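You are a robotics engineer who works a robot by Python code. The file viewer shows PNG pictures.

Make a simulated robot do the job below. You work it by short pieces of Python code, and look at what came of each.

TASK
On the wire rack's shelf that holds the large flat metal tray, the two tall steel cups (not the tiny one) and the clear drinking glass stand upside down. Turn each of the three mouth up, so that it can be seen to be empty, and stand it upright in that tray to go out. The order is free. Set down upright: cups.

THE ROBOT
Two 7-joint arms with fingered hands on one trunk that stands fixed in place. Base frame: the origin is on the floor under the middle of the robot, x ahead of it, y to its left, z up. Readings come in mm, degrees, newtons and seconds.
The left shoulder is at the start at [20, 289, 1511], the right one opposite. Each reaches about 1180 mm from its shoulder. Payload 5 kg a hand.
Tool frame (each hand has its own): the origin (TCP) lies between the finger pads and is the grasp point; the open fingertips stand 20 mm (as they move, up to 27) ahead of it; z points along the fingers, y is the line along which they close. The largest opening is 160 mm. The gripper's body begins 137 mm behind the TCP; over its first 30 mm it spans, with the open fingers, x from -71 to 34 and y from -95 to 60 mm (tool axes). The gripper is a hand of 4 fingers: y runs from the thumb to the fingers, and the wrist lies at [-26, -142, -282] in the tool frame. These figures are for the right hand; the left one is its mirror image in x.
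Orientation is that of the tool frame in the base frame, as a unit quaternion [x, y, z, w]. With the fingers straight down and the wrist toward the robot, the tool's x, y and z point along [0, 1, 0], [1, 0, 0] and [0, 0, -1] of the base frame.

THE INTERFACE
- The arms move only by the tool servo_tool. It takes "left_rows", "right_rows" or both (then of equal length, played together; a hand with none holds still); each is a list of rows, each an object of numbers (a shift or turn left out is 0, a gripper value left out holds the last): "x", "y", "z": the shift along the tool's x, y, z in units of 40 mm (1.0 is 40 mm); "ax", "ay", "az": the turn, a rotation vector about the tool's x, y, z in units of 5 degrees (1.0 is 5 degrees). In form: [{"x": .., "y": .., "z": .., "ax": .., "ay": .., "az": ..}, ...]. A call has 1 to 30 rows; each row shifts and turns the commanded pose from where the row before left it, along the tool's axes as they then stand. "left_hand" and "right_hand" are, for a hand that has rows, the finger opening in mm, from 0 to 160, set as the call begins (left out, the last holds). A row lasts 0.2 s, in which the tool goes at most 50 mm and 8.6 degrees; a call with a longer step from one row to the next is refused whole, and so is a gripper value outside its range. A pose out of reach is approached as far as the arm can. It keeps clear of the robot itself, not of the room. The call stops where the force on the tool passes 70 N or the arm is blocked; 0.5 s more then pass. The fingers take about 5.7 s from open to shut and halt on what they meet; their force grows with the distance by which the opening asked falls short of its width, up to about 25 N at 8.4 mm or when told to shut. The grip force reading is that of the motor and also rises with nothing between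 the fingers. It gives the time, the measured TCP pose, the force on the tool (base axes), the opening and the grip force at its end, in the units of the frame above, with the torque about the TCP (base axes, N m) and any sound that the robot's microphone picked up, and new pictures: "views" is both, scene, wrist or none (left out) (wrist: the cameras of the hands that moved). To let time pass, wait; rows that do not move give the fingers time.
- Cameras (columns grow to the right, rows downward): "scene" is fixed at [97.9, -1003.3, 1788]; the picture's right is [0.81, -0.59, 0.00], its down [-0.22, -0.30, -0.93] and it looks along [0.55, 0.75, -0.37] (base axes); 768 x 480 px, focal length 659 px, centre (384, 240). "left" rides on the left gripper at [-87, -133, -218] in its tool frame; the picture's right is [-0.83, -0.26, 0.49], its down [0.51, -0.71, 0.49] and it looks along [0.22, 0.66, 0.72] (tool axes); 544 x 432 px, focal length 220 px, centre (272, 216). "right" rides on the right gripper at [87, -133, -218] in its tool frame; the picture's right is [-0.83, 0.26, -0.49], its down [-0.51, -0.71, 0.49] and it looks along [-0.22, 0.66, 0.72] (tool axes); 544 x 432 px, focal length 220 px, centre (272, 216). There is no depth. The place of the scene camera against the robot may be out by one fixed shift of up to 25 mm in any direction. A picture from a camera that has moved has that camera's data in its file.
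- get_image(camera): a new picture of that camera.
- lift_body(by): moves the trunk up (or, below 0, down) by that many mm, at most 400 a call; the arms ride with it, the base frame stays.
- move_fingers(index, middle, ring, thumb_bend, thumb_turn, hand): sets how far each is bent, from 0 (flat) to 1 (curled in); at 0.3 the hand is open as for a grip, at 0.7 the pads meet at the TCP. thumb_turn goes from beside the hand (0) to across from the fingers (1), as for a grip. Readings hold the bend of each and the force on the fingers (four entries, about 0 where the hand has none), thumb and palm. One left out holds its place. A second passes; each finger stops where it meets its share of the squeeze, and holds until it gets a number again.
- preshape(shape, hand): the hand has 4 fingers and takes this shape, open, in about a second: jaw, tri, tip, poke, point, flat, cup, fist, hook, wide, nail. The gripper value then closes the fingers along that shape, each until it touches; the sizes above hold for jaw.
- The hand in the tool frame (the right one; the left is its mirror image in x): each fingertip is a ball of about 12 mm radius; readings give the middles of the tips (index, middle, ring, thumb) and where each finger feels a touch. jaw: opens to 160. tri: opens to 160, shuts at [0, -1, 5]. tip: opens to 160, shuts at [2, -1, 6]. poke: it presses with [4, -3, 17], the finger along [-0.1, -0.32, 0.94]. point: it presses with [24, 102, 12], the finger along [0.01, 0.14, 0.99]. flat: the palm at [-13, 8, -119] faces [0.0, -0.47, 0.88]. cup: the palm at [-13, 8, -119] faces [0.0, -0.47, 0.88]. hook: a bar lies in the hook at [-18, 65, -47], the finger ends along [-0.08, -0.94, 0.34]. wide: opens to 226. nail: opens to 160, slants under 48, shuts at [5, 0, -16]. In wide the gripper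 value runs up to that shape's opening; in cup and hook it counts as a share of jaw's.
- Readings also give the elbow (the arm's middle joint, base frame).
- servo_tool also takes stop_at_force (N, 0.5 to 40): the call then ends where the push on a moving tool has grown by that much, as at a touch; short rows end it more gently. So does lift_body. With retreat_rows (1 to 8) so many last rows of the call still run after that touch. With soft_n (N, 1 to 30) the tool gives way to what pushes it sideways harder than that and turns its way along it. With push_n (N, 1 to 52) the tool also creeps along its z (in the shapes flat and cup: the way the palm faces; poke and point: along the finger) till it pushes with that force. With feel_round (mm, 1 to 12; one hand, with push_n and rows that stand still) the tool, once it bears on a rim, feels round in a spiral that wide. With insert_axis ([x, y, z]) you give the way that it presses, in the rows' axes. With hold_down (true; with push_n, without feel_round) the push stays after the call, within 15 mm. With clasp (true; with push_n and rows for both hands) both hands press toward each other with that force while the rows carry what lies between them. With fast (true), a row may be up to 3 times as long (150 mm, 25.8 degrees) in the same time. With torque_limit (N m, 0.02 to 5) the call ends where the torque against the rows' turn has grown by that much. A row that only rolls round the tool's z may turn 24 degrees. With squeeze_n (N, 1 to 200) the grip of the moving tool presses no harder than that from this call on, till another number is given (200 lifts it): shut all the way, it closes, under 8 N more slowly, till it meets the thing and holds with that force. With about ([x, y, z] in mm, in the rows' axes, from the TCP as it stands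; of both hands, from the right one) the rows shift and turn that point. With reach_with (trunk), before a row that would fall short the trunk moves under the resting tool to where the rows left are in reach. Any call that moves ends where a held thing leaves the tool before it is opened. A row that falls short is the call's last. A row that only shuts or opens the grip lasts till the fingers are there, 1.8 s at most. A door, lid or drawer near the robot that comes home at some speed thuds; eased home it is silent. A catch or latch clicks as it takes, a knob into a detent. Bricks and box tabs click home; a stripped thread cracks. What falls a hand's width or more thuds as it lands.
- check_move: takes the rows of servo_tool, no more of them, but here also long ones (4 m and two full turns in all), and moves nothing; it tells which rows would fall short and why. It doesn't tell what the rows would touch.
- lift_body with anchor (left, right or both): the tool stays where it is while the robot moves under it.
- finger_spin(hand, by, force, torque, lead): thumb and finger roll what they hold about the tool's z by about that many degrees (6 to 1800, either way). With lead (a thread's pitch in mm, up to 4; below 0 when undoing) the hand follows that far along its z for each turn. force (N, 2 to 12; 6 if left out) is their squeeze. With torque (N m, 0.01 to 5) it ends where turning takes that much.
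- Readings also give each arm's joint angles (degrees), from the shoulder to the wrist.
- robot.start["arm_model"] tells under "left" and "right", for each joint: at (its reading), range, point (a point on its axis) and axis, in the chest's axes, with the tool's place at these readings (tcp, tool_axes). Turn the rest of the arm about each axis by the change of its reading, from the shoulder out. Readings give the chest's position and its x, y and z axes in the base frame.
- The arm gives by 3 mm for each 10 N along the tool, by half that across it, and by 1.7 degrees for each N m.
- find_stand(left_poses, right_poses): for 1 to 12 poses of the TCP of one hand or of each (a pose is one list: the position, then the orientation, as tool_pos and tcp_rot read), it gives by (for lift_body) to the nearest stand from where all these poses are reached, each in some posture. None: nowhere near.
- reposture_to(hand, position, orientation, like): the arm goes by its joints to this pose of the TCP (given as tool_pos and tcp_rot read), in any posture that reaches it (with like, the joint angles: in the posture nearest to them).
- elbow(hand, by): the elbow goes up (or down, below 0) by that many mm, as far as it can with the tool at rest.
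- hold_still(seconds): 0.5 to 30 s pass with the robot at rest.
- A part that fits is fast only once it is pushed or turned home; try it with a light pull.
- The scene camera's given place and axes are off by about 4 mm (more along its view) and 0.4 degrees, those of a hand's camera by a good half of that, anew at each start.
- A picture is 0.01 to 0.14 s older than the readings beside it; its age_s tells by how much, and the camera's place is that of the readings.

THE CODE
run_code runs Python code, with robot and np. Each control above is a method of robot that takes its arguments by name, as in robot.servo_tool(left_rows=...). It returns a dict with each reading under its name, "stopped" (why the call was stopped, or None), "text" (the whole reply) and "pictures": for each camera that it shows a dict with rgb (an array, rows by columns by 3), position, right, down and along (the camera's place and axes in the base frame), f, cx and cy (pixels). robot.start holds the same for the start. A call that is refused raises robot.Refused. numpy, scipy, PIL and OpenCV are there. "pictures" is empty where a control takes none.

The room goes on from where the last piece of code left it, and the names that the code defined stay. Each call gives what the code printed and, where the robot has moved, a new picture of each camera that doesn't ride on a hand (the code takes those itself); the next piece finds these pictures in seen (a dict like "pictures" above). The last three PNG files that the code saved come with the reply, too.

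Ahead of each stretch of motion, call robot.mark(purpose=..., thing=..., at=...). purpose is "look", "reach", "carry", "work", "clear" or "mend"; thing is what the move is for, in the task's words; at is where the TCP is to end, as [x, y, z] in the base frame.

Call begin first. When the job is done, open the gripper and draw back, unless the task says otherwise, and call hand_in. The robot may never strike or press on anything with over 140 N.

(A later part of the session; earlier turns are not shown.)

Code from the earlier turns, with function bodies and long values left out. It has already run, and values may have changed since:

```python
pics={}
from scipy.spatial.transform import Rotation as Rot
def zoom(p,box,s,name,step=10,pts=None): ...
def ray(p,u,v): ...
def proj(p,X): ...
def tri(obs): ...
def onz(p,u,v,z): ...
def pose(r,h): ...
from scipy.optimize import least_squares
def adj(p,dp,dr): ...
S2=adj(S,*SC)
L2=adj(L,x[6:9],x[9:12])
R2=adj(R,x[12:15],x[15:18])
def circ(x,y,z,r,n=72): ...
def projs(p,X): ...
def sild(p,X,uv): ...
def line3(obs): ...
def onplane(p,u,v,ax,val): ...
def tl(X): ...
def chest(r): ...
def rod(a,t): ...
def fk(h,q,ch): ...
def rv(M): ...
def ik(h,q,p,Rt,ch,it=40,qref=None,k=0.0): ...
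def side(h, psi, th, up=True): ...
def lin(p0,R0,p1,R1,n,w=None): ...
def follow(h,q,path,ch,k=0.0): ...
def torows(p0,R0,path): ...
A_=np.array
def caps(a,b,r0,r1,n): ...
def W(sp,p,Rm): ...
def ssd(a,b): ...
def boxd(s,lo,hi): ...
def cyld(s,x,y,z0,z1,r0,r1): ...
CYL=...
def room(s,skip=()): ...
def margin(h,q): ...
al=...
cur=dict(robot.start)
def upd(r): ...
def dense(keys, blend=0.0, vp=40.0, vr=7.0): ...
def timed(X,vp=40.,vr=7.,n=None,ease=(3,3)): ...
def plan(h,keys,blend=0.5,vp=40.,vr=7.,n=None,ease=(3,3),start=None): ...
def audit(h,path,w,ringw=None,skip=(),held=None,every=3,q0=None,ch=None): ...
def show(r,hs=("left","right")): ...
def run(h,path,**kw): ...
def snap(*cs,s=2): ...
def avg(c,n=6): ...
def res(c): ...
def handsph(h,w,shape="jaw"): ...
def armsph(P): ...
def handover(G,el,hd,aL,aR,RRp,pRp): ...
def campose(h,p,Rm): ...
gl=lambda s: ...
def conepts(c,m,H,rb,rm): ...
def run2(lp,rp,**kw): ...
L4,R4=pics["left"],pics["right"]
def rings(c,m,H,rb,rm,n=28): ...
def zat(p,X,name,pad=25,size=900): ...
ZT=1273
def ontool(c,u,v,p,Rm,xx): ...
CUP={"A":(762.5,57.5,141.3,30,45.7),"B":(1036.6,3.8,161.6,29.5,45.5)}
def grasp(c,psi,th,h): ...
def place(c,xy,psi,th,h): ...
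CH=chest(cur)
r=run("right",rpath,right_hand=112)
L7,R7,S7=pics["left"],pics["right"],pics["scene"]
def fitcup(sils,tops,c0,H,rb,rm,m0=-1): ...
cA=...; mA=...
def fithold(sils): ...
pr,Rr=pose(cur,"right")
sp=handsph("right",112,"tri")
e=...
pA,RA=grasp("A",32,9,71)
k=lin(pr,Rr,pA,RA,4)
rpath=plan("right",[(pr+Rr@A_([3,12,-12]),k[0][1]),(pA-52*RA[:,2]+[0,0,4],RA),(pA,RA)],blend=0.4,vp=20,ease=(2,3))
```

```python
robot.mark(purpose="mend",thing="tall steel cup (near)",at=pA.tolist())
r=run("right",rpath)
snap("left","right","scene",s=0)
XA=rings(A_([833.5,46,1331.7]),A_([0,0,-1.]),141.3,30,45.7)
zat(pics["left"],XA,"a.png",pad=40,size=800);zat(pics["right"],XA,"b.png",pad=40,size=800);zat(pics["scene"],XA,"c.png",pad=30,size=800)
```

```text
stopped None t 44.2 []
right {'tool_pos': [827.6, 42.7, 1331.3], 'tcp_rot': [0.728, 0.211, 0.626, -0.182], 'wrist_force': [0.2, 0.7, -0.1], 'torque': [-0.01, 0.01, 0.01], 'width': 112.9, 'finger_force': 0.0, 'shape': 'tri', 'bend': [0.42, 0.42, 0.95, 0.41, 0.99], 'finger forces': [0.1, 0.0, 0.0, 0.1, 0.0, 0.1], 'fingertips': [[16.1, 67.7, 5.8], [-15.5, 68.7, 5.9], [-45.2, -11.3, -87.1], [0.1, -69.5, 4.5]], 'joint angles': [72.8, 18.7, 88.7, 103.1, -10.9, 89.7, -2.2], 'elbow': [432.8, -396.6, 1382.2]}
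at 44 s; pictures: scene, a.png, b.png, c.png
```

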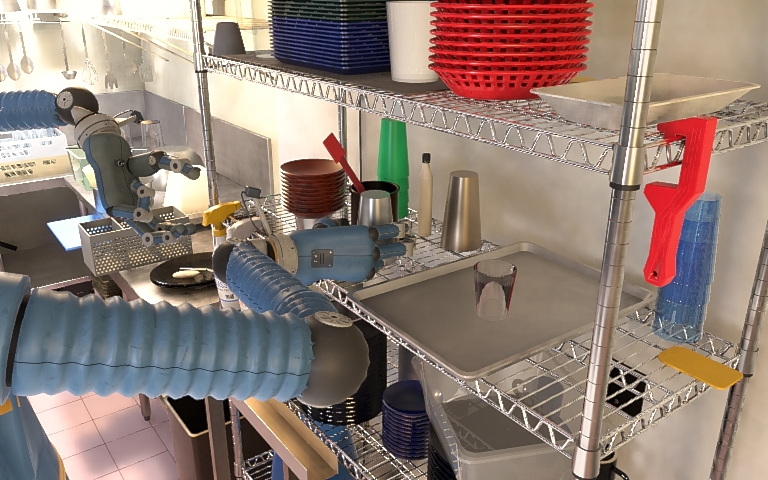

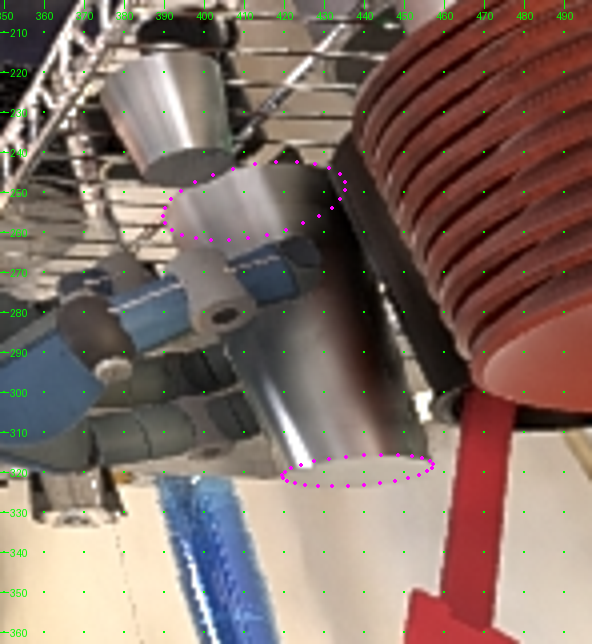

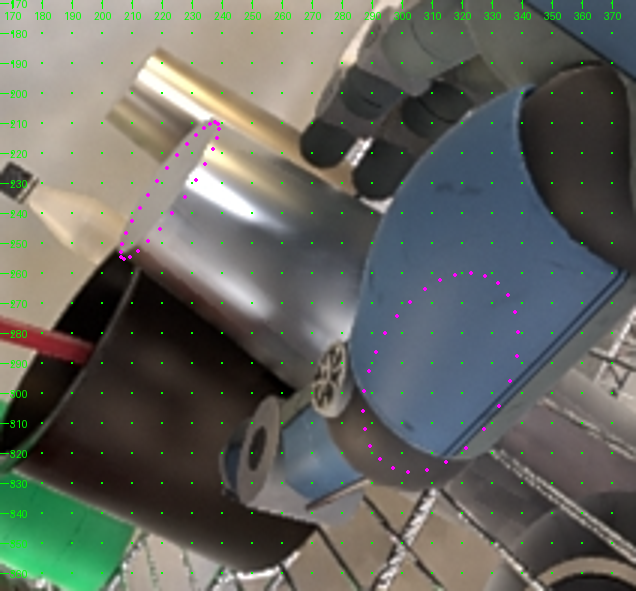

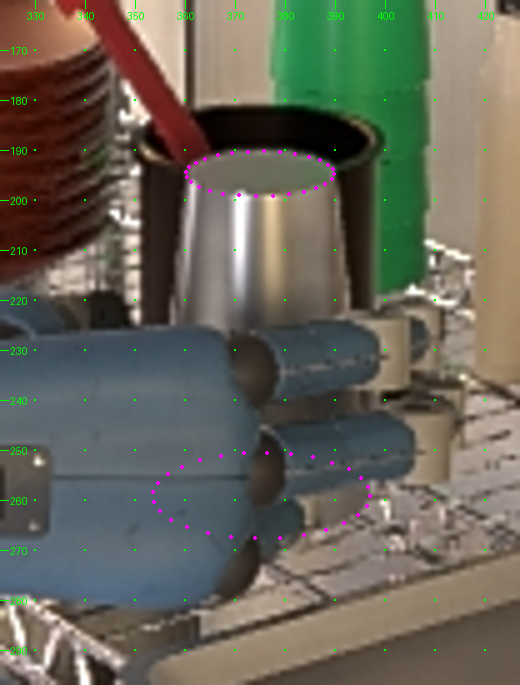

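```python
robot.mark(purpose="reach",thing="tall steel cup (near)",at=pA.tolist())
r=upd(robot.servo_tool(right_rows=[{}]*2,right_hand=0,squeeze_n=16));show(r,("right",))
snap("left","right","scene",s=0)
zat(pics["left"],XA,"a.png",pad=20,size=600);zat(pics["right"],XA,"b.png",pad=20,size=600);zat(pics["scene"],XA,"c.png",pad=20,size=600)
pr,Rr=pose(cur,"right");gA=Rr.T@(A_([833.5,46,1331.7])-pr);mA=Rr.T@A_([0,0,-1.]);print(gA,mA*100)
heldA=conepts(gA,mA,141.3,30,45.7)
def flipkeys(pr,Rr,g,m,H,xy,psi,out):
    R0_=side("right",psi,-10,False);RP=al(R0_@m,A_([0,0,1.]))@R0_;pP=A_([xy[0],xy[1],ZT+H/2])-RP@g
    w=rv(RP@Rr.T)
    if w[0]>0: w=w-2*np.pi*w/np.linalg.norm(w)
    Rk=lambda s:Rot.from_rotvec(w*s).as_matrix()@Rr
    return pP,RP,Rk
pP,RP,Rk=flipkeys(pr,Rr,gA,mA,141.3,(732,-345),-12,None)
keys=[(pr+[-7,-6,16],Rr),(pr+[-65,-48,62],Rk(0.02)),(A_([680,-110,1425.]),Rk(0.36)),(A_([672,-245,1425.]),Rk(0.70)),(pP+[-14,8,48],Rk(0.98)),(pP+[0,0,10],RP)]
rpath=plan("right",keys,blend=0.55,vp=38,vr=7.9,ease=(2,3))
audit("right",rpath,72,"tri",skip=("A",),held=heldA,every=2)
print(robot.check_move(right_rows=torows(pr,Rr,rpath[1::2]+[rpath[-1]]))["text"])
```

```text
stopped None t 47.2 []
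right {'tool_pos': [827.9, 42.6, 1331.4], 'tcp_rot': [0.728, 0.212, 0.627, -0.181], 'wrist_force': [1.7, 0.3, 0.4], 'mean force': [0.08, 0.01, 0.24], 'torque': [-0.01, 0.0, 0.01], 'width': 65.7, 'finger_force': 16.2, 'shape': 'tri', 'bend': [0.54, 0.53, 1.0, 0.53, 1.0], 'finger forces': [8.8, 7.0, 0.0, 0.0, 15.6, 0.0], 'fingertips': [[14.6, 42.8, 5.5], [-15.6, 46.6, 6.3], [-44.4, -8.6, -100.2], [0.4, -46.2, 3.3]], 'touch': [[14.0, 33.8, 6.8], [-16.9, 36.7, 6.7], None, [-1.2, -36.9, 3.8]], 'joint angles': [72.8, 18.7, 88.7, 103.0, -10.9, 89.6, -2.2], 'elbow': [432.8, -396.6, 1382.2]}
[1.3 0.1 6.4] [-98.9  -0.2  14.9]
0 [ 822.   38. 1341.] [ 73  19  89 103 -10  89  -3] 0 el [ 435 -400 1387] [(24, 'shelf'), (24, 'trayL'), (33, 'trayF')] [(10, 'holder'), (10, 'shelf')]
2 [ 782.    8. 1378.] [ 76  24  90 113  -9  95  -7] 0 el [ 429 -434 1407] [(43, 'trayL'), (44, 'trayF'), (61, 'floor')] [(45, 'shelf'), (58, 'holder')]
4 [ 747.  -26. 1400.] [ 80  29  86 121  -9 100 -17] 0 el [ 423 -467 1440] [(69, 'trayL'), (74, 'trayF'), (86, 'floor')] [(56, 'trayL'), (58, 'shelf')]
6 [ 725.  -53. 1408.] [ 85  32  80 126 -11 102 -27] 0 el [ 417 -488 1472] [(78, 'trayF'), (78, 'trayL'), (94, 'floor')] [(53, 'trayL'), (58, 'trayF')]
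8 [ 704.  -79. 1416.] [ 90  34  73 131 -14 104 -39] 0 el [ 408 -509 1506] [(92, 'trayF'), (92, 'trayL'), (108, 'shelf')] [(44, 'trayL'), (54, 'trayF')]
10 [ 684. -106. 1423.] [ 96  37  66 135 -17 104 -50] 0 el [ 394 -529 1539] [(81, 'trayF'), (81, 'trayL'), (98, 'floor')] [(63, 'trayF'), (64, 'trayL')]
12 [ 678. -139. 1425.] [102  41  58 138 -22 101 -60] 0 el [ 373 -554 1570] [(78, 'trayF'), (78, 'trayL'), (94, 'floor')] [(78, 'trayF'), (90, 'floor')]
14 [ 676. -173. 1425.] [108  45  50 139 -27  96 -70] 0 el [ 347 -578 1598] [(77, 'trayF'), (93, 'floor'), (95, 'trayL')] [(95, 'glass'), (96, 'trayF')]
16 [ 674. -207. 1425.] [115  48  41 140 -32  90 -80] 0 el [ 317 -601 1622] [(80, 'trayF'), (96, 'floor'), (105, 'upper')] [(82, 'trayF'), (88, 'trayL')]
18 [ 673. -241. 1424.] [122  51  31 140 -38  83 -89] 0 el [ 285 -622 1642] [(85, 'trayF'), (101, 'floor'), (113, 'upper')] [(69, 'trayF'), (84, 'floor')]
20 [ 683. -270. 1416.] [127  52  23 137 -44  77 -97] 0 el [ 265 -629 1659] [(83, 'trayF'), (100, 'floor'), (114, 'shelf')] [(53, 'trayF'), (68, 'floor')]
22 [ 695. -298. 1406.] [ 132   52   15  134  -49   72 -105] 0 el [ 255 -629 1677] [(81, 'trayF'), (96, 'glass'), (98, 'floor')] [(44, 'trayF'), (55, 'floor')]
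24 [ 708. -326. 1394.] [ 135   50    9  131  -53   68 -112] 0 el [ 252 -621 1695] [(70, 'glass'), (71, 'trayF'), (88, 'floor')] [(38, 'trayF'), (46, 'floor')]
26 [ 722. -342. 1363.] [ 131   48    7  126  -57   69 -116] 0 el [ 273 -610 1687] [(31, 'trayF'), (48, 'floor'), (50, 'trayR')] [(18, 'floor'), (30, 'shelf')]
27 [ 726. -344. 1354.] [ 130   47    7  125  -57   69 -116] 0 el [ 279 -608 1682] [(20, 'trayF'), (38, 'floor'), (42, 'trayR')] [(10, 'floor'), (22, 'shelf')]
every row is in reach
right fingertips at the last pose, as now bent (base frame): [[742.0, -303.0, 1340.0], [739.0, -298.0, 1370.0], [620.0, -330.0, 1384.0], [719.0, -389.0, 1355.0]]
at 47 s; pictures: scene, a.png, b.png, c.png
```

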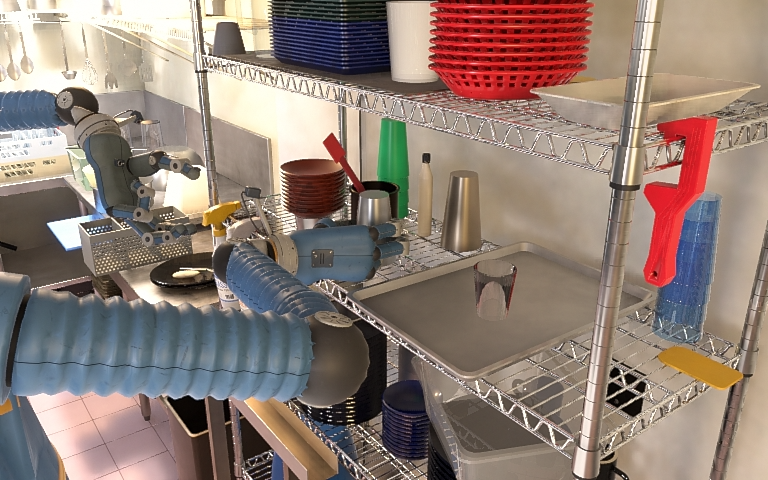

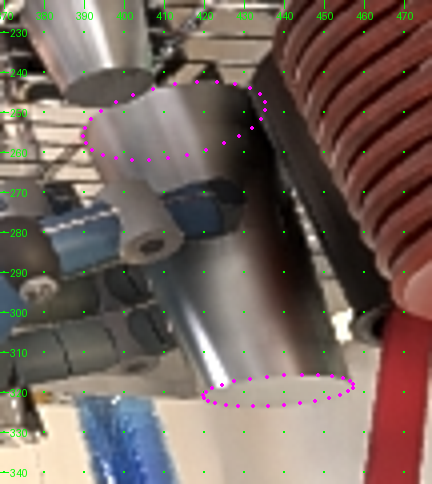

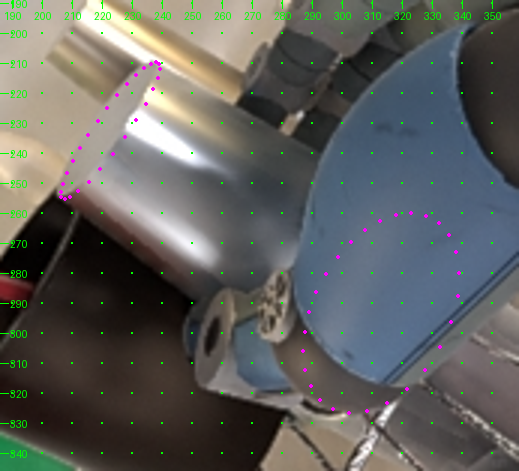

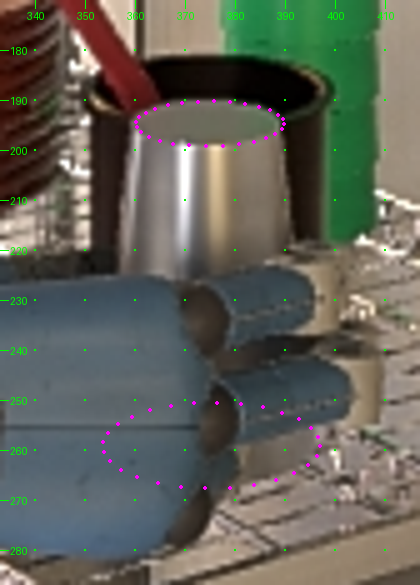

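```python
robot.mark(purpose="carry",thing="tall steel cup (near)",at=pP.tolist())
r=run("right",plan("right",[(pr+[-7,-6,16],Rr),(pr+[-70,-58,70],Rk(0.06))],blend=0.4,vp=30,vr=6,ease=(3,1)))
if not r["stopped"] and r["right_width"]>60:
    keys=[(A_([705,-120,1435.]),Rk(0.38)),(A_([698,-245,1432.]),Rk(0.70)),(pP+[-10,8,50],Rk(0.98)),(pP+[0,0,12],RP)]
    rpath=plan("right",keys,blend=0.55,vp=30,vr=6.8,n=30,ease=(1,3))
    print(min(room(W(heldA,*b),("A",))[0] for b in rpath[:-3]))
    r=run("right",rpath)
snap("left","right","scene",s=0)
pr,Rr=pose(cur,"right");X=rings(pr+Rr@gA,Rr@mA,141.3,30,45.7);print("base",pr+Rr@(gA-70.65*mA),Rr@mA*57.3)
zat(pics["left"],X,"a.png",pad=25,size=700);zat(pics["right"],X,"b.png",pad=40,size=800);zat(pics["scene"],X,"c.png",pad=45,size=900)
```

```text
stopped None t 49.0 []
right {'tool_pos': [758.0, -14.3, 1402.4], 'tcp_rot': [0.733, 0.27, 0.615, -0.111], 'wrist_force': [0.1, -0.8, -1.1], 'torque': [-0.01, -0.02, -0.03], 'width': 65.7, 'finger_force': 15.8, 'shape': 'tri', 'bend': [0.55, 0.53, 1.0, 0.53, 1.0], 'finger forces': [8.4, 7.1, 0.0, 0.1, 15.6, 0.0], 'fingertips': [[14.6, 42.8, 5.5], [-16.3, 46.2, 6.5], [-45.6, -6.3, -102.6], [-0.3, -47.9, 4.4]], 'touch': [[14.0, 33.9, 6.6], [-16.7, 36.6, 6.1], None, [-1.2, -36.3, 4.8]], 'joint angles': [78.8, 26.9, 88.5, 120.3, -7.8, 99.5, -14.1], 'elbow': [424.5, -460.0, 1430.0]}
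(40, 'trayF')
stopped None t 55.5 []
right {'tool_pos': [724.6, -345.6, 1356.4], 'tcp_rot': [0.068, 0.647, -0.082, 0.755], 'wrist_force': [0.2, -0.3, -1.0], 'torque': [-0.01, 0.02, -0.01], 'width': 66.0, 'finger_force': 16.2, 'shape': 'tri', 'bend': [0.55, 0.53, 1.0, 0.53, 1.0], 'finger forces': [9.1, 6.4, 0.0, 0.0, 15.3, 0.0], 'fingertips': [[14.6, 42.8, 5.5], [-14.6, 45.3, 6.6], [-44.9, -6.1, -103.1], [-0.3, -47.9, 4.4]], 'touch': [[13.8, 34.3, 6.3], [-15.8, 36.8, 6.9], None, [-0.6, -36.2, 4.6]], 'joint angles': [129.5, 52.5, 10.6, 126.8, -57.9, 65.0, -120.3], 'elbow': [253.9, -641.0, 1662.3]}
base [ 731.3 -347.  1285.5] [-0.2  0.1 57.3]
at 55 s; pictures: scene, a.png, b.png, c.png
```

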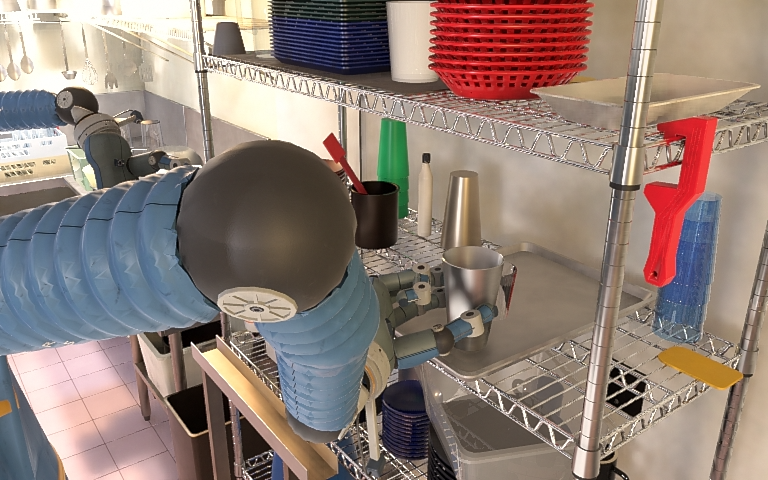

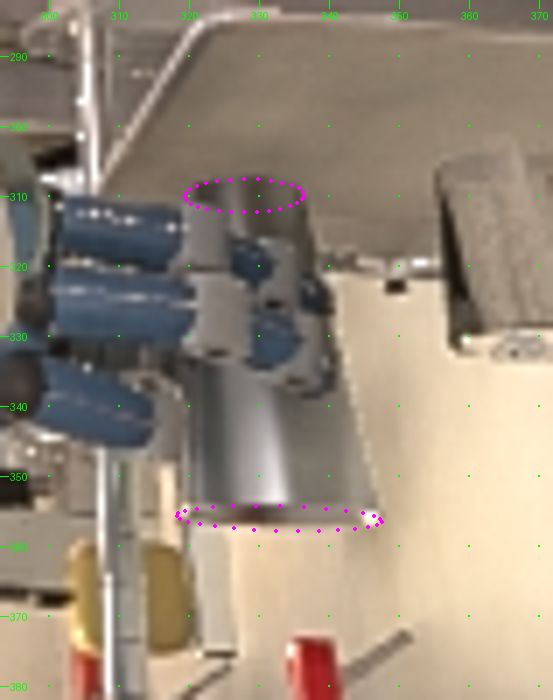

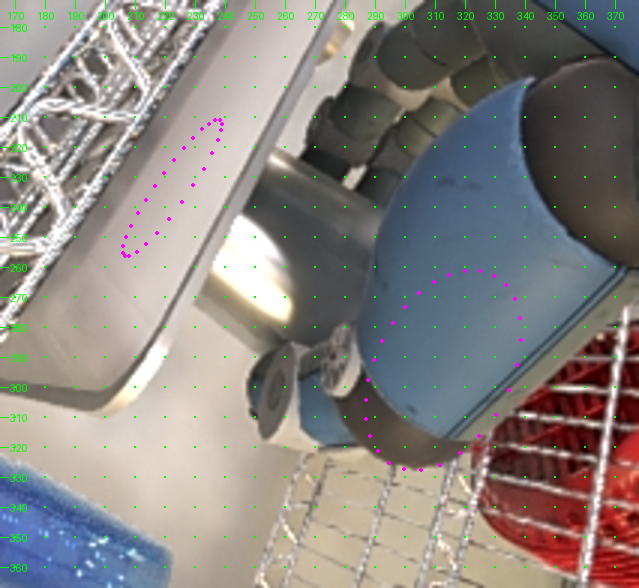

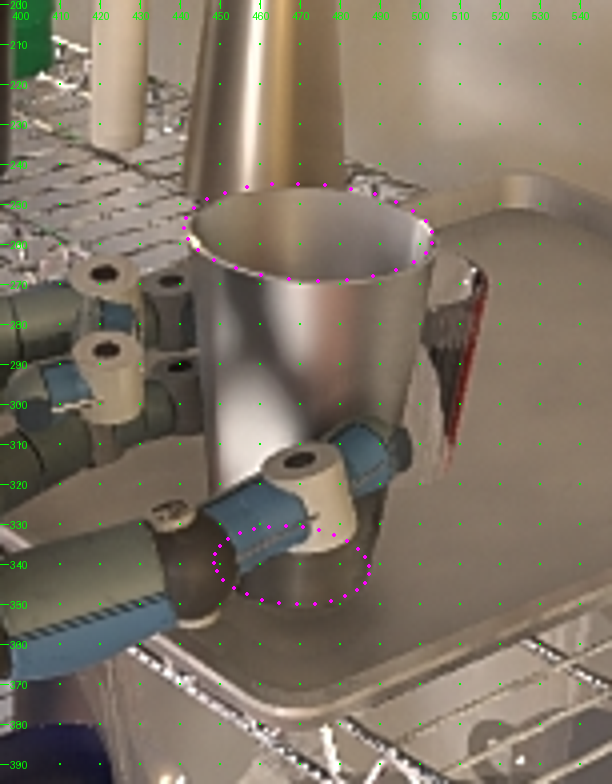

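```python
pr,Rr=pose(cur,"right")
r=run("right",[(pr+[0,0,-d],Rr) for d in (4,7.5,10,12,13.5,15,16.5)],stop_at_force=3)
pr,Rr=pose(cur,"right");print("base",pr+Rr@(gA-70.65*mA),Rr@mA*57.3)
snap("left","right","scene",s=0);X=rings(pr+Rr@gA,Rr@mA,141.3,30,45.7)
zat(pics["left"],X,"a.png",pad=35,size=800);zat(pics["scene"],X,"c.png",pad=55,size=900)
```

```text
stopped stopped in row 6 (right hand): the force on the tool changed by as much as was asked; the commanded pose now lies on the row's line, as far along as the tool got t 57.1 []
right {'tool_pos': [725.7, -345.9, 1345.1], 'tcp_rot': [0.068, 0.647, -0.082, 0.755], 'wrist_force': [0.0, -0.1, -0.5], 'torque': [0.03, -0.01, -0.01], 'width': 66.0, 'finger_force': 15.7, 'shape': 'tri', 'bend': [0.55, 0.53, 1.0, 0.53, 1.0], 'finger forces': [8.7, 6.7, 0.1, 0.0, 15.3, 0.1], 'fingertips': [[14.6, 42.8, 5.5], [-15.6, 47.1, 5.6], [-44.9, -6.1, -103.1], [-0.3, -47.9, 4.4]], 'touch': [[14.1, 33.6, 7.7], [-16.8, 37.0, 6.3], None, [-1.1, -35.8, 4.3]], 'joint angles': [127.7, 52.5, 11.3, 126.2, -58.3, 65.6, -120.4], 'elbow': [260.7, -641.3, 1653.4]}
base [ 732.4 -347.3 1274.2] [-0.2  0.1 57.3]
at 57 s; pictures: scene, a.png, c.png
```

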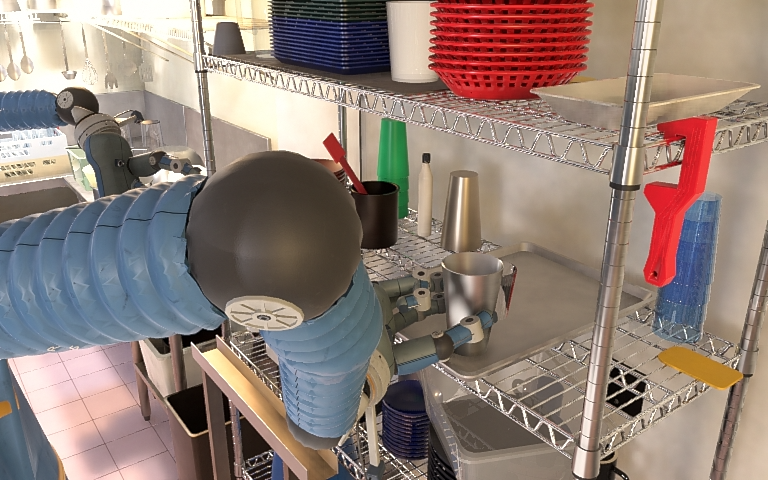

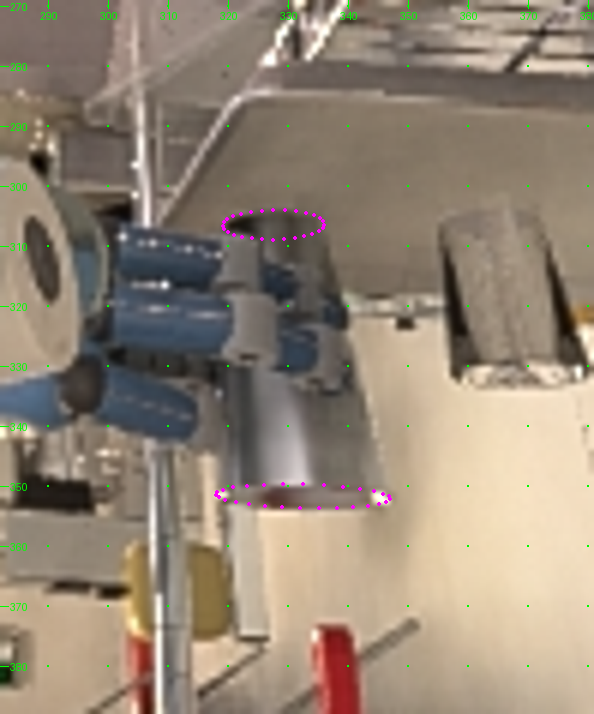

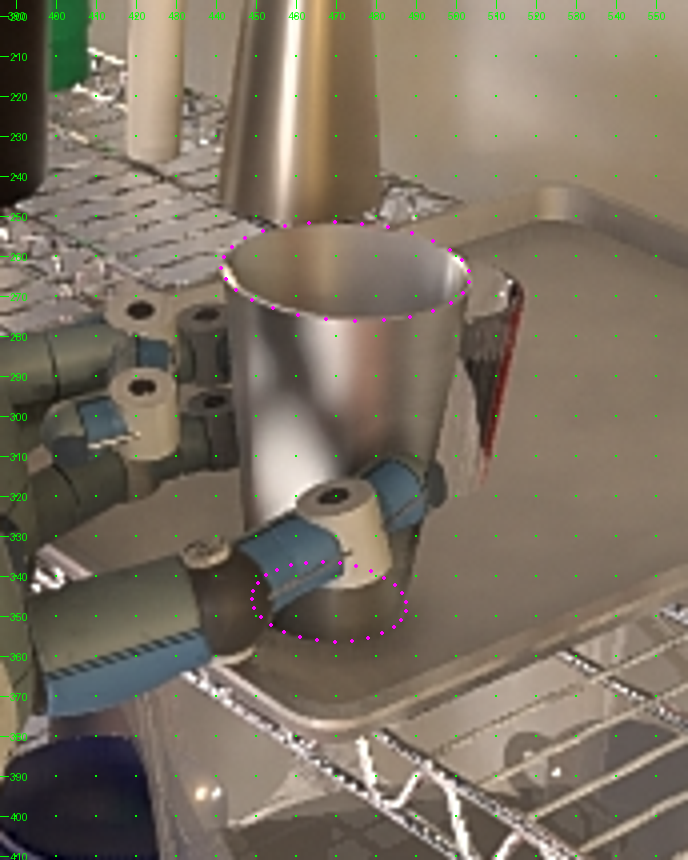

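```python
robot.mark(purpose="clear",thing="tall steel cup (near)",at=[655,-325,1365])
r=upd(robot.servo_tool(right_rows=[{}],right_hand=114));show(r,("right",))
CYL["A"]=(732,-347,1273,1415,30,46)
pr,Rr=pose(cur,"right");tipc=A_([0,-0.5,5.5]);pB,RB=grasp("B",45,14,81)
w=rv(RB@Rr.T);print(np.degrees(w))
if w[0]<0:w=w-2*np.pi*w/np.linalg.norm(w)
Rk=lambda s:Rot.from_rotvec(w*s).as_matrix()@Rr
preB=pB-100*RB[:,2]+[0,0,12]
keysB=[(pr+[-78,18,16],Rr),(A_([660,-235,1400.]),Rk(0.2)),(A_([735,-135,1425.]),Rk(0.58)),(A_([865,-100,1415.]),Rk(0.92)),(preB,RB)]
rpath=plan("right",keysB,blend=0.6,vp=40,vr=8.0,ease=(2,3))
audit("right",rpath,112,"tri",every=2);print([room(W(handsph("right",112,"tri"),*b))[0] for b in rpath[:10]])
print(robot.check_move(right_rows=torows(pr,Rr,rpath[1::2]+[rpath[-1],(pB,RB)]))["text"])
```

```text
stopped None t 59.3 []
right {'tool_pos': [725.9, -344.7, 1344.8], 'tcp_rot': [0.068, 0.648, -0.082, 0.755], 'wrist_force': [-0.3, -0.6, 0.8], 'mean force': [-0.17, -0.04, 0.04], 'torque': [0.0, 0.01, 0.04], 'width': 115.5, 'finger_force': 0.0, 'shape': 'tri', 'bend': [0.41, 0.41, 0.95, 0.41, 0.99], 'finger forces': [0.0, 0.0, 0.1, 0.1, 0.0, 0.0], 'fingertips': [[15.1, 69.6, 7.2], [-15.4, 69.4, 7.3], [-45.8, -11.2, -87.1], [0.2, -70.5, 5.7]], 'joint angles': [127.5, 52.3, 11.5, 126.2, -58.0, 65.8, -120.6], 'elbow': [261.4, -642.3, 1653.8]}
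[170.3  50.1  -7.3]
0 [ 714. -342. 1347.] [ 127   52   11  127  -58   66 -121] 0 el [ 261 -637 1653] [(15, 'trayF'), (18, 'A'), (32, 'floor')] 
2 [ 655. -322. 1362.] [ 131   55    9  136  -57   69 -126] 0 el [ 237 -652 1656] [(42, 'trayF'), (45, 'A'), (59, 'floor')] 
4 [ 654. -280. 1381.] [ 127   55   19  140  -47   72 -119] 0 el [ 253 -645 1646] [(38, 'A'), (62, 'trayF'), (79, 'floor')] 
6 [ 660. -242. 1397.] [ 123   52   29  141  -38   76 -111] 0 el [ 278 -630 1640] [(46, 'A'), (63, 'trayF'), (79, 'floor')] 
8 [ 675. -215. 1405.] [ 119   50   38  140  -31   78 -100] 0 el [ 297 -618 1631] [(58, 'trayF'), (61, 'A'), (74, 'floor')] 
10 [ 692. -192. 1411.] [115  49  46 138 -24  80 -89] 0 el [ 313 -608 1621] [(54, 'trayF'), (70, 'floor'), (84, 'A')] 
12 [ 709. -170. 1416.] [111  47  53 136 -18  80 -78] 0 el [ 328 -598 1610] [(56, 'trayF'), (71, 'floor'), (83, 'shelf')] 
14 [ 726. -147. 1422.] [108  46  60 133 -12  80 -67] 0 el [ 341 -587 1598] [(64, 'trayF'), (66, 'trayL'), (76, 'floor')] 
16 [ 751. -131. 1424.] [104  45  65 129  -7  78 -56] 0 el [ 351 -581 1581] [(65, 'trayL'), (75, 'upper'), (78, 'trayF')] 
18 [ 784. -122. 1421.] [100  44  70 123  -4  74 -45] 0 el [ 358 -577 1562] [(71, 'trayL'), (73, 'upper'), (87, 'A')] 
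20 [ 818. -113. 1419.] [ 96  43  75 118   0  69 -34] 0 el [ 366 -570 1542] [(67, 'A'), (81, 'glass'), (83, 'trayL')] 
22 [ 851. -104. 1416.] [ 93  42  80 112   3  64 -23] 0 el [ 375 -561 1521] [(59, 'A'), (67, 'glass'), (85, 'upper')] 
24 [ 912.  -85. 1398.] [ 88  37  84 100   4  56 -14] 0 el [ 397 -529 1493] [(37, 'glass'), (53, 'upper'), (64, 'trayL')] 
26 [ 956.  -72. 1383.] [ 85  33  86  91   5  51 -10] 0 el [ 413 -499 1476] [(41, 'glass'), (45, 'trayL'), (61, 'floor')] 
27 [ 965.  -69. 1380.] [85 32 86 89  5 50 -9] 0 el [ 416 -493 1472] [(41, 'trayL'), (43, 'glass'), (56, 'floor')] 
[(15, 'trayF'), (23, 'trayF'), (42, 'trayF'), (42, 'A'), (38, 'A'), (39, 'A'), (46, 'A'), (53, 'A'), (58, 'trayF'), (55, 'trayF')]
every row is in reach
right fingertips at the last pose, as now bent (base frame): [[1089.0, -41.0, 1356.0], [1083.0, -46.0, 1327.0], [957.0, -59.0, 1321.0], [985.0, 54.0, 1342.0]]
at 59 s; pictures: scene
```

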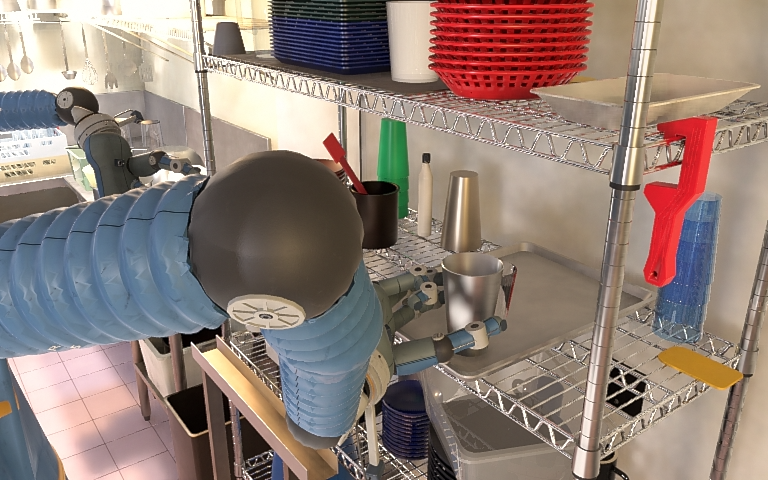

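```python
keysB=[(pr+[-80,18,15],Rr),(A_([655,-215,1385.]),Rk(0.10)),(A_([740,-115,1422.]),Rk(0.56)),(A_([865,-80,1415.]),Rk(0.92)),(preB,RB)]
rpath=plan("right",keysB,blend=0.6,vp=37,vr=7.8,ease=(2,3))
audit("right",rpath,112,"tri",every=3)
c=robot.check_move(right_rows=torows(pr,Rr,rpath[1::2]+[rpath[-1]]))["text"];assert c.startswith("every row"),c
if len(rpath)>30: rpath=plan("right",keysB,blend=0.6,vp=37,vr=7.8,ease=(2,3),n=30)
robot.mark(purpose="reach",thing="tall steel cup (far)",at=pB.tolist())
r=run("right",rpath)
snap("right");snap("scene",s=0)
XB=rings(A_([1036.6,3.8,1341.7]),A_([0,0,-1.]),161.6,29.5,45.5)
zat(pics["right"],XB,"a.png",pad=50,size=900);zat(pics["scene"],XB,"c.png",pad=45,size=800)
```

```text
0 [ 714. -342. 1347.] [ 127   52   11  127  -58   66 -121] 0 el [ 261 -637 1653] [(15, 'trayF'), (18, 'A'), (31, 'floor')] 
3 [ 649. -290. 1368.] [ 128   53   14  139  -52   72 -127] 0 el [ 257 -640 1653] [(42, 'A'), (52, 'trayF'), (69, 'floor')] 
6 [ 664. -205. 1389.] [ 118   46   33  140  -36   80 -119] 0 el [ 319 -596 1637] [(61, 'trayF'), (62, 'A'), (78, 'floor')] 
9 [ 688. -177. 1399.] [ 113   46   45  138  -28   81 -103] 0 el [ 333 -590 1615] [(52, 'trayF'), (68, 'floor'), (82, 'shelf')] 
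12 [ 712. -148. 1410.] [108  45  56 134 -19  82 -86] 0 el [ 348 -581 1595] [(53, 'trayF'), (66, 'floor'), (71, 'trayL')] 
15 [ 736. -120. 1420.] [103  43  66 130 -11  81 -70] 0 el [ 361 -570 1574] [(58, 'trayL'), (67, 'trayF'), (74, 'floor')] 
18 [ 777. -105. 1420.] [ 97  43  74 124  -6  77 -54] 0 el [ 370 -565 1546] [(67, 'trayL'), (73, 'upper'), (84, 'floor')] 
21 [ 823.  -92. 1417.] [ 92  41  81 116  -1  71 -37] 0 el [ 378 -556 1515] [(84, 'A'), (87, 'upper'), (90, 'trayL')] 
24 [ 879.  -79. 1410.] [ 86  38  88 106   4  62 -22] 0 el [ 390 -538 1481] [(61, 'upper'), (62, 'glass'), (78, 'trayL')] 
27 [ 956.  -70. 1383.] [ 81  33  91  91   4  51 -14] 0 el [ 411 -498 1453] [(43, 'glass'), (45, 'trayL'), (61, 'floor')] 
28 [ 965.  -69. 1380.] [ 81  32  92  89   4  50 -14] 0 el [ 413 -493 1450] [(41, 'trayL'), (43, 'glass'), (56, 'floor')] 
stopped None t 65.7 []
right {'tool_pos': [962.5, -68.0, 1379.1], 'tcp_rot': [0.727, 0.303, 0.569, -0.236], 'wrist_force': [0.0, 0.1, 0.1], 'torque': [0.05, -0.03, 0.0], 'width': 115.8, 'finger_force': 0.1, 'shape': 'tri', 'bend': [0.41, 0.41, 0.95, 0.41, 0.99], 'finger forces': [0.1, 0.0, 0.0, 0.0, 0.0, 0.0], 'fingertips': [[15.1, 69.6, 7.2], [-14.9, 70.2, 7.6], [-45.8, -11.2, -87.1], [0.2, -70.5, 5.7]], 'joint angles': [81.4, 32.8, 91.2, 91.4, 3.7, 51.3, -12.8], 'elbow': [412.6, -502.5, 1454.9]}
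at 66 s; pictures: scene, right.png, a.png, c.png
```

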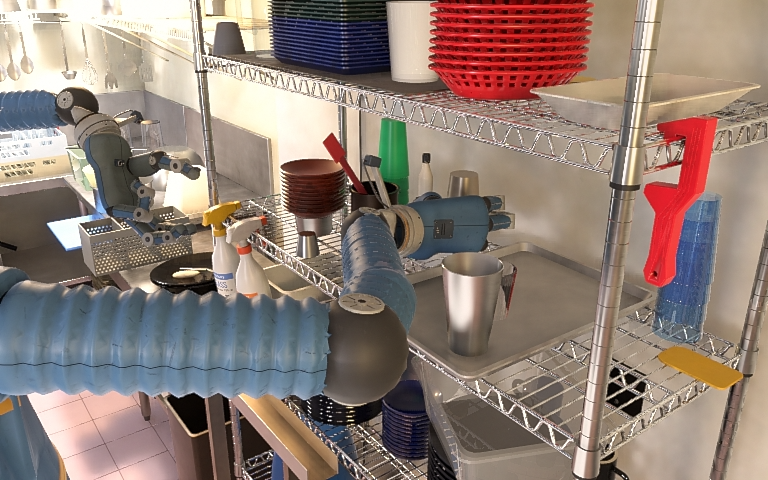

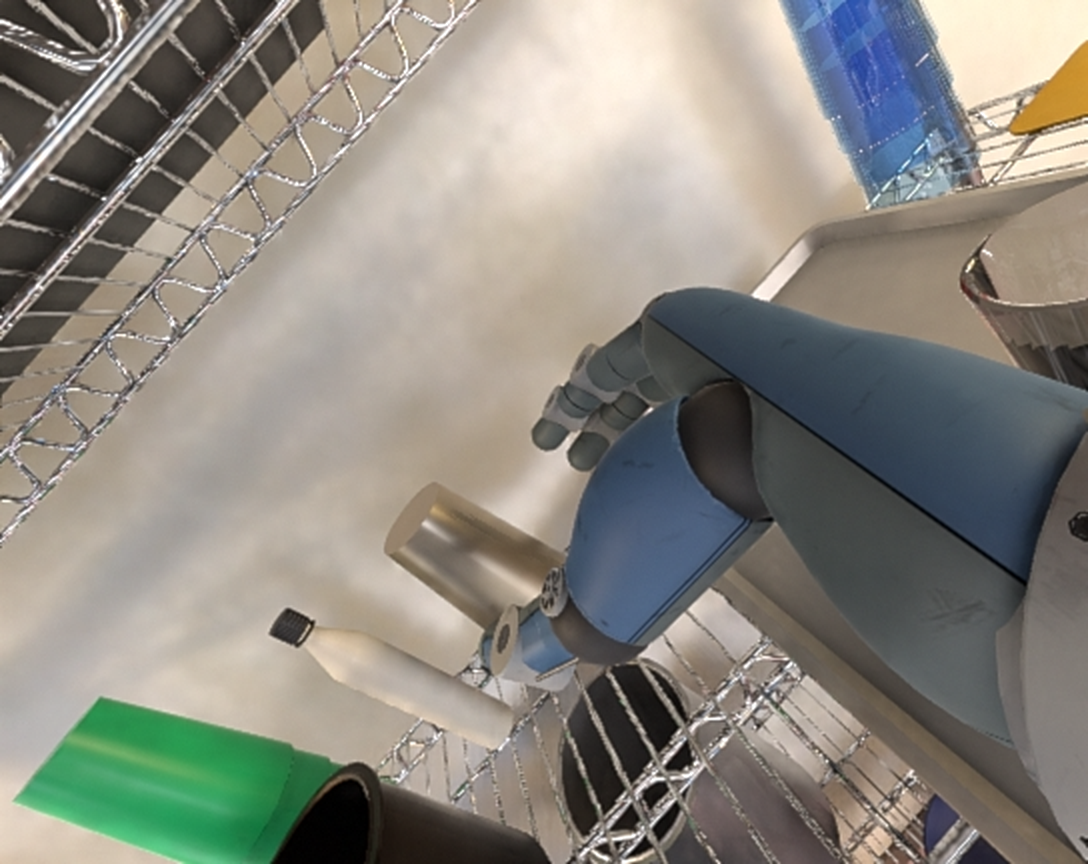

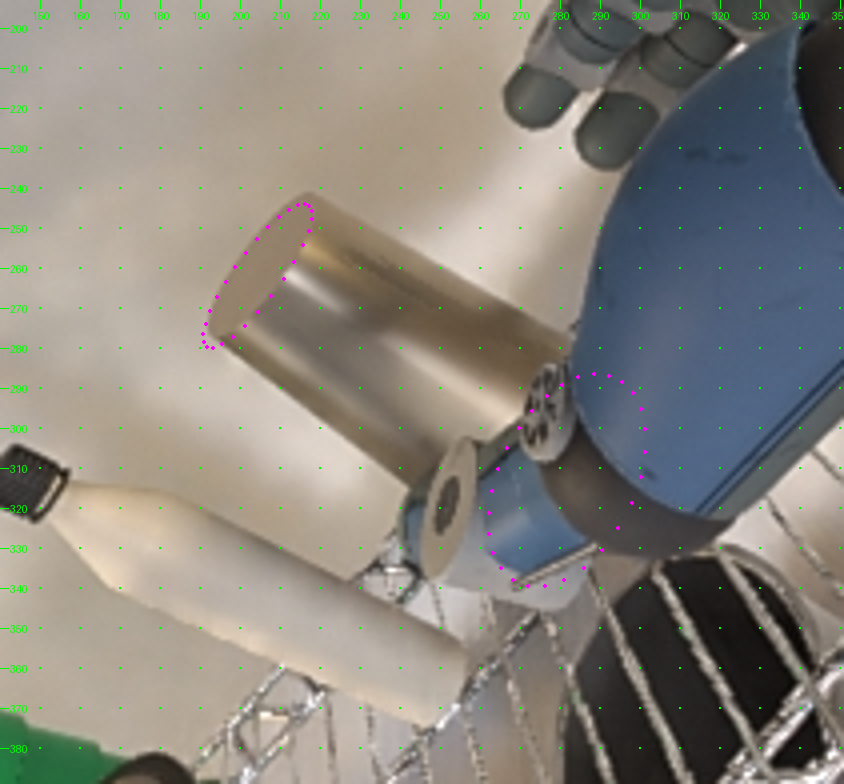

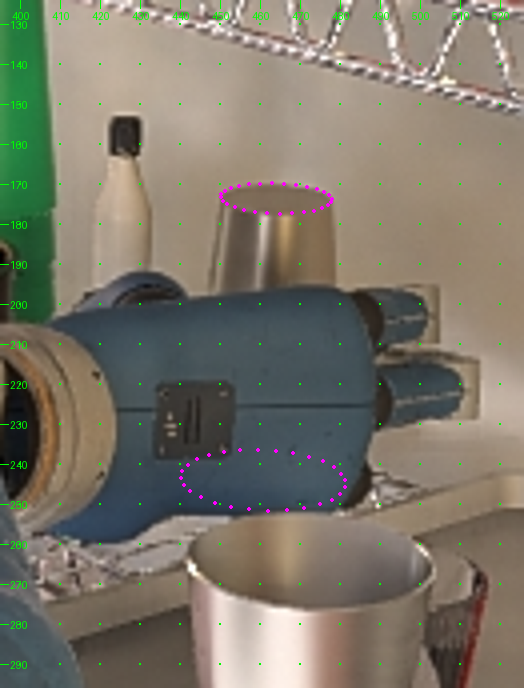

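```python
p_old=pics["right"]["position"]
snap("right",s=0);R8=pics["right"];print(p_old,R8["position"],R8["age_s"])
zat(R8,XB,"a.png",pad=20,size=1000)
print(tri([(R8,205.7,259.3),(S2,464,173.7),(L2,293,95),(R2,245.5,71.3),(R4,281,90)]))
print(tri([(R8,145.5,313.7),(S2,426.3,157.8),(L2,263,113.7),(R2,211,41)]))
```

```text
[ 732.7 -108.3 1516. ] [ 732.7 -108.3 1516. ] 0.024
(array([1036.5,    3.2, 1422.1]), [array([-0.8,  1.7]), array([0.2, 0.1]), array([-0.1, -0.3]), array([0.5, 0.3]), array([0.2, 0.1])])
(array([1007.1,   93.3, 1442.9]), [array([-0.3,  1.9]), array([ 0.5, -0.1]), array([ 0.2, -0.2]), array([ 0.2, -0.3])])
at 66 s; pictures: a.png
```

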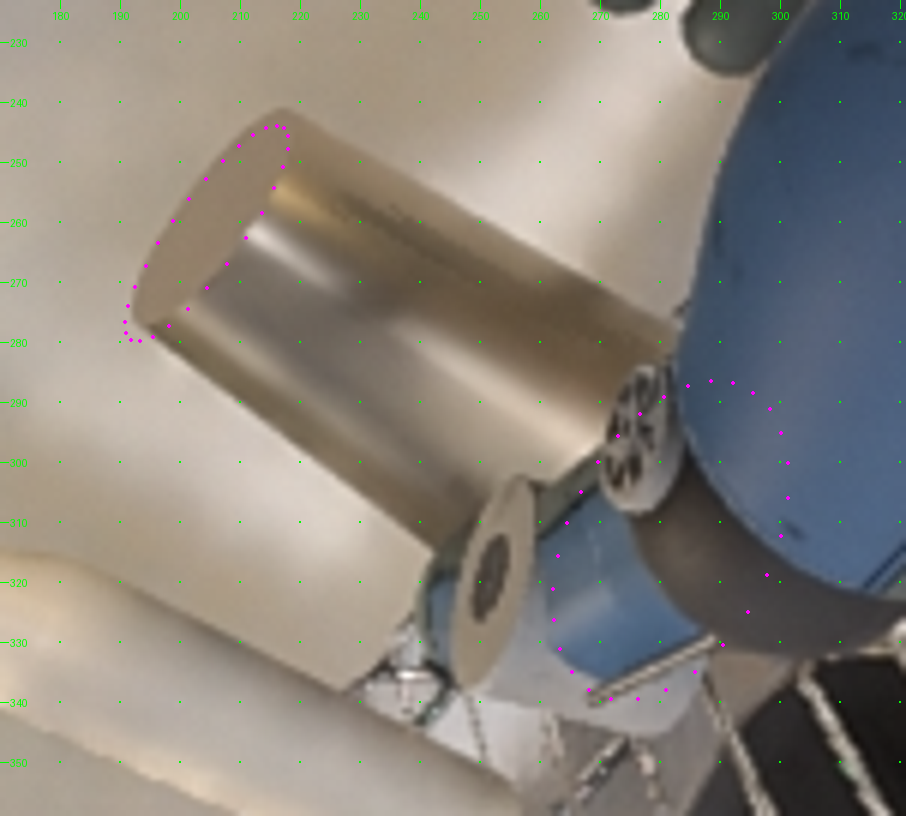

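```python
CUP["B"]=(1037.5,1.5,161.6,29.5,45.5);pB,RB=grasp("B",45,14,81)
rpath=plan("right",[(pB,RB)],vp=22,ease=(2,4));audit("right",rpath,106,"tri",every=2)
r=run("right",rpath,right_hand=105)
snap("right","scene",s=0)
XB=rings(A_([1037.5,1.5,1341.7]),A_([0,0,-1.]),161.6,29.5,45.5)
zat(pics["right"],XB,"a.png",pad=50,size=900);zat(pics["scene"],XB,"c.png",pad=65,size=900)
```

```text
0 [ 967.  -64. 1377.] [ 81  31  91  88   3  50 -13] 0 el [ 416 -488 1452] [(38, 'trayL'), (48, 'glass'), (53, 'floor')] 
2 [ 991.  -42. 1365.] [ 80  27  91  82   3  48 -12] 0 el [ 430 -457 1446] [(26, 'trayL'), (38, 'B'), (42, 'floor')] 
4 [1017.  -18. 1352.] [ 80  22  91  74   2  45 -12] 0 el [ 442 -421 1439] [(15, 'trayL'), (20, 'B'), (32, 'floor')] 
6 [1031.   -5. 1345.] [ 79  19  91  70   1  44 -11] 0 el [ 448 -399 1436] [(13, 'trayL'), (14, 'B'), (23, 'bottle')] 
7 [1034.   -3. 1343.] [ 79  18  91  69   1  43 -11] 0 el [ 449 -395 1435] [(13, 'B'), (13, 'trayL'), (19, 'bottle')] 
stopped None t 68.1 []
right {'tool_pos': [1035.8, -2.0, 1344.0], 'tcp_rot': [0.729, 0.302, 0.567, -0.236], 'wrist_force': [-0.3, 0.1, -0.2], 'torque': [0.0, -0.02, -0.02], 'width': 105.8, 'finger_force': 0.1, 'shape': 'tri', 'bend': [0.44, 0.44, 0.95, 0.44, 0.99], 'finger forces': [0.0, 0.0, 0.0, 0.0, 0.0, 0.0], 'fingertips': [[14.6, 63.6, 7.1], [-15.1, 65.2, 5.9], [-44.6, -10.9, -85.2], [0.1, -65.8, 5.2]], 'joint angles': [80.0, 19.5, 90.9, 71.1, 2.0, 44.6, -12.1], 'elbow': [445.8, -408.4, 1438.8]}
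at 68 s; pictures: scene, a.png, c.png
```

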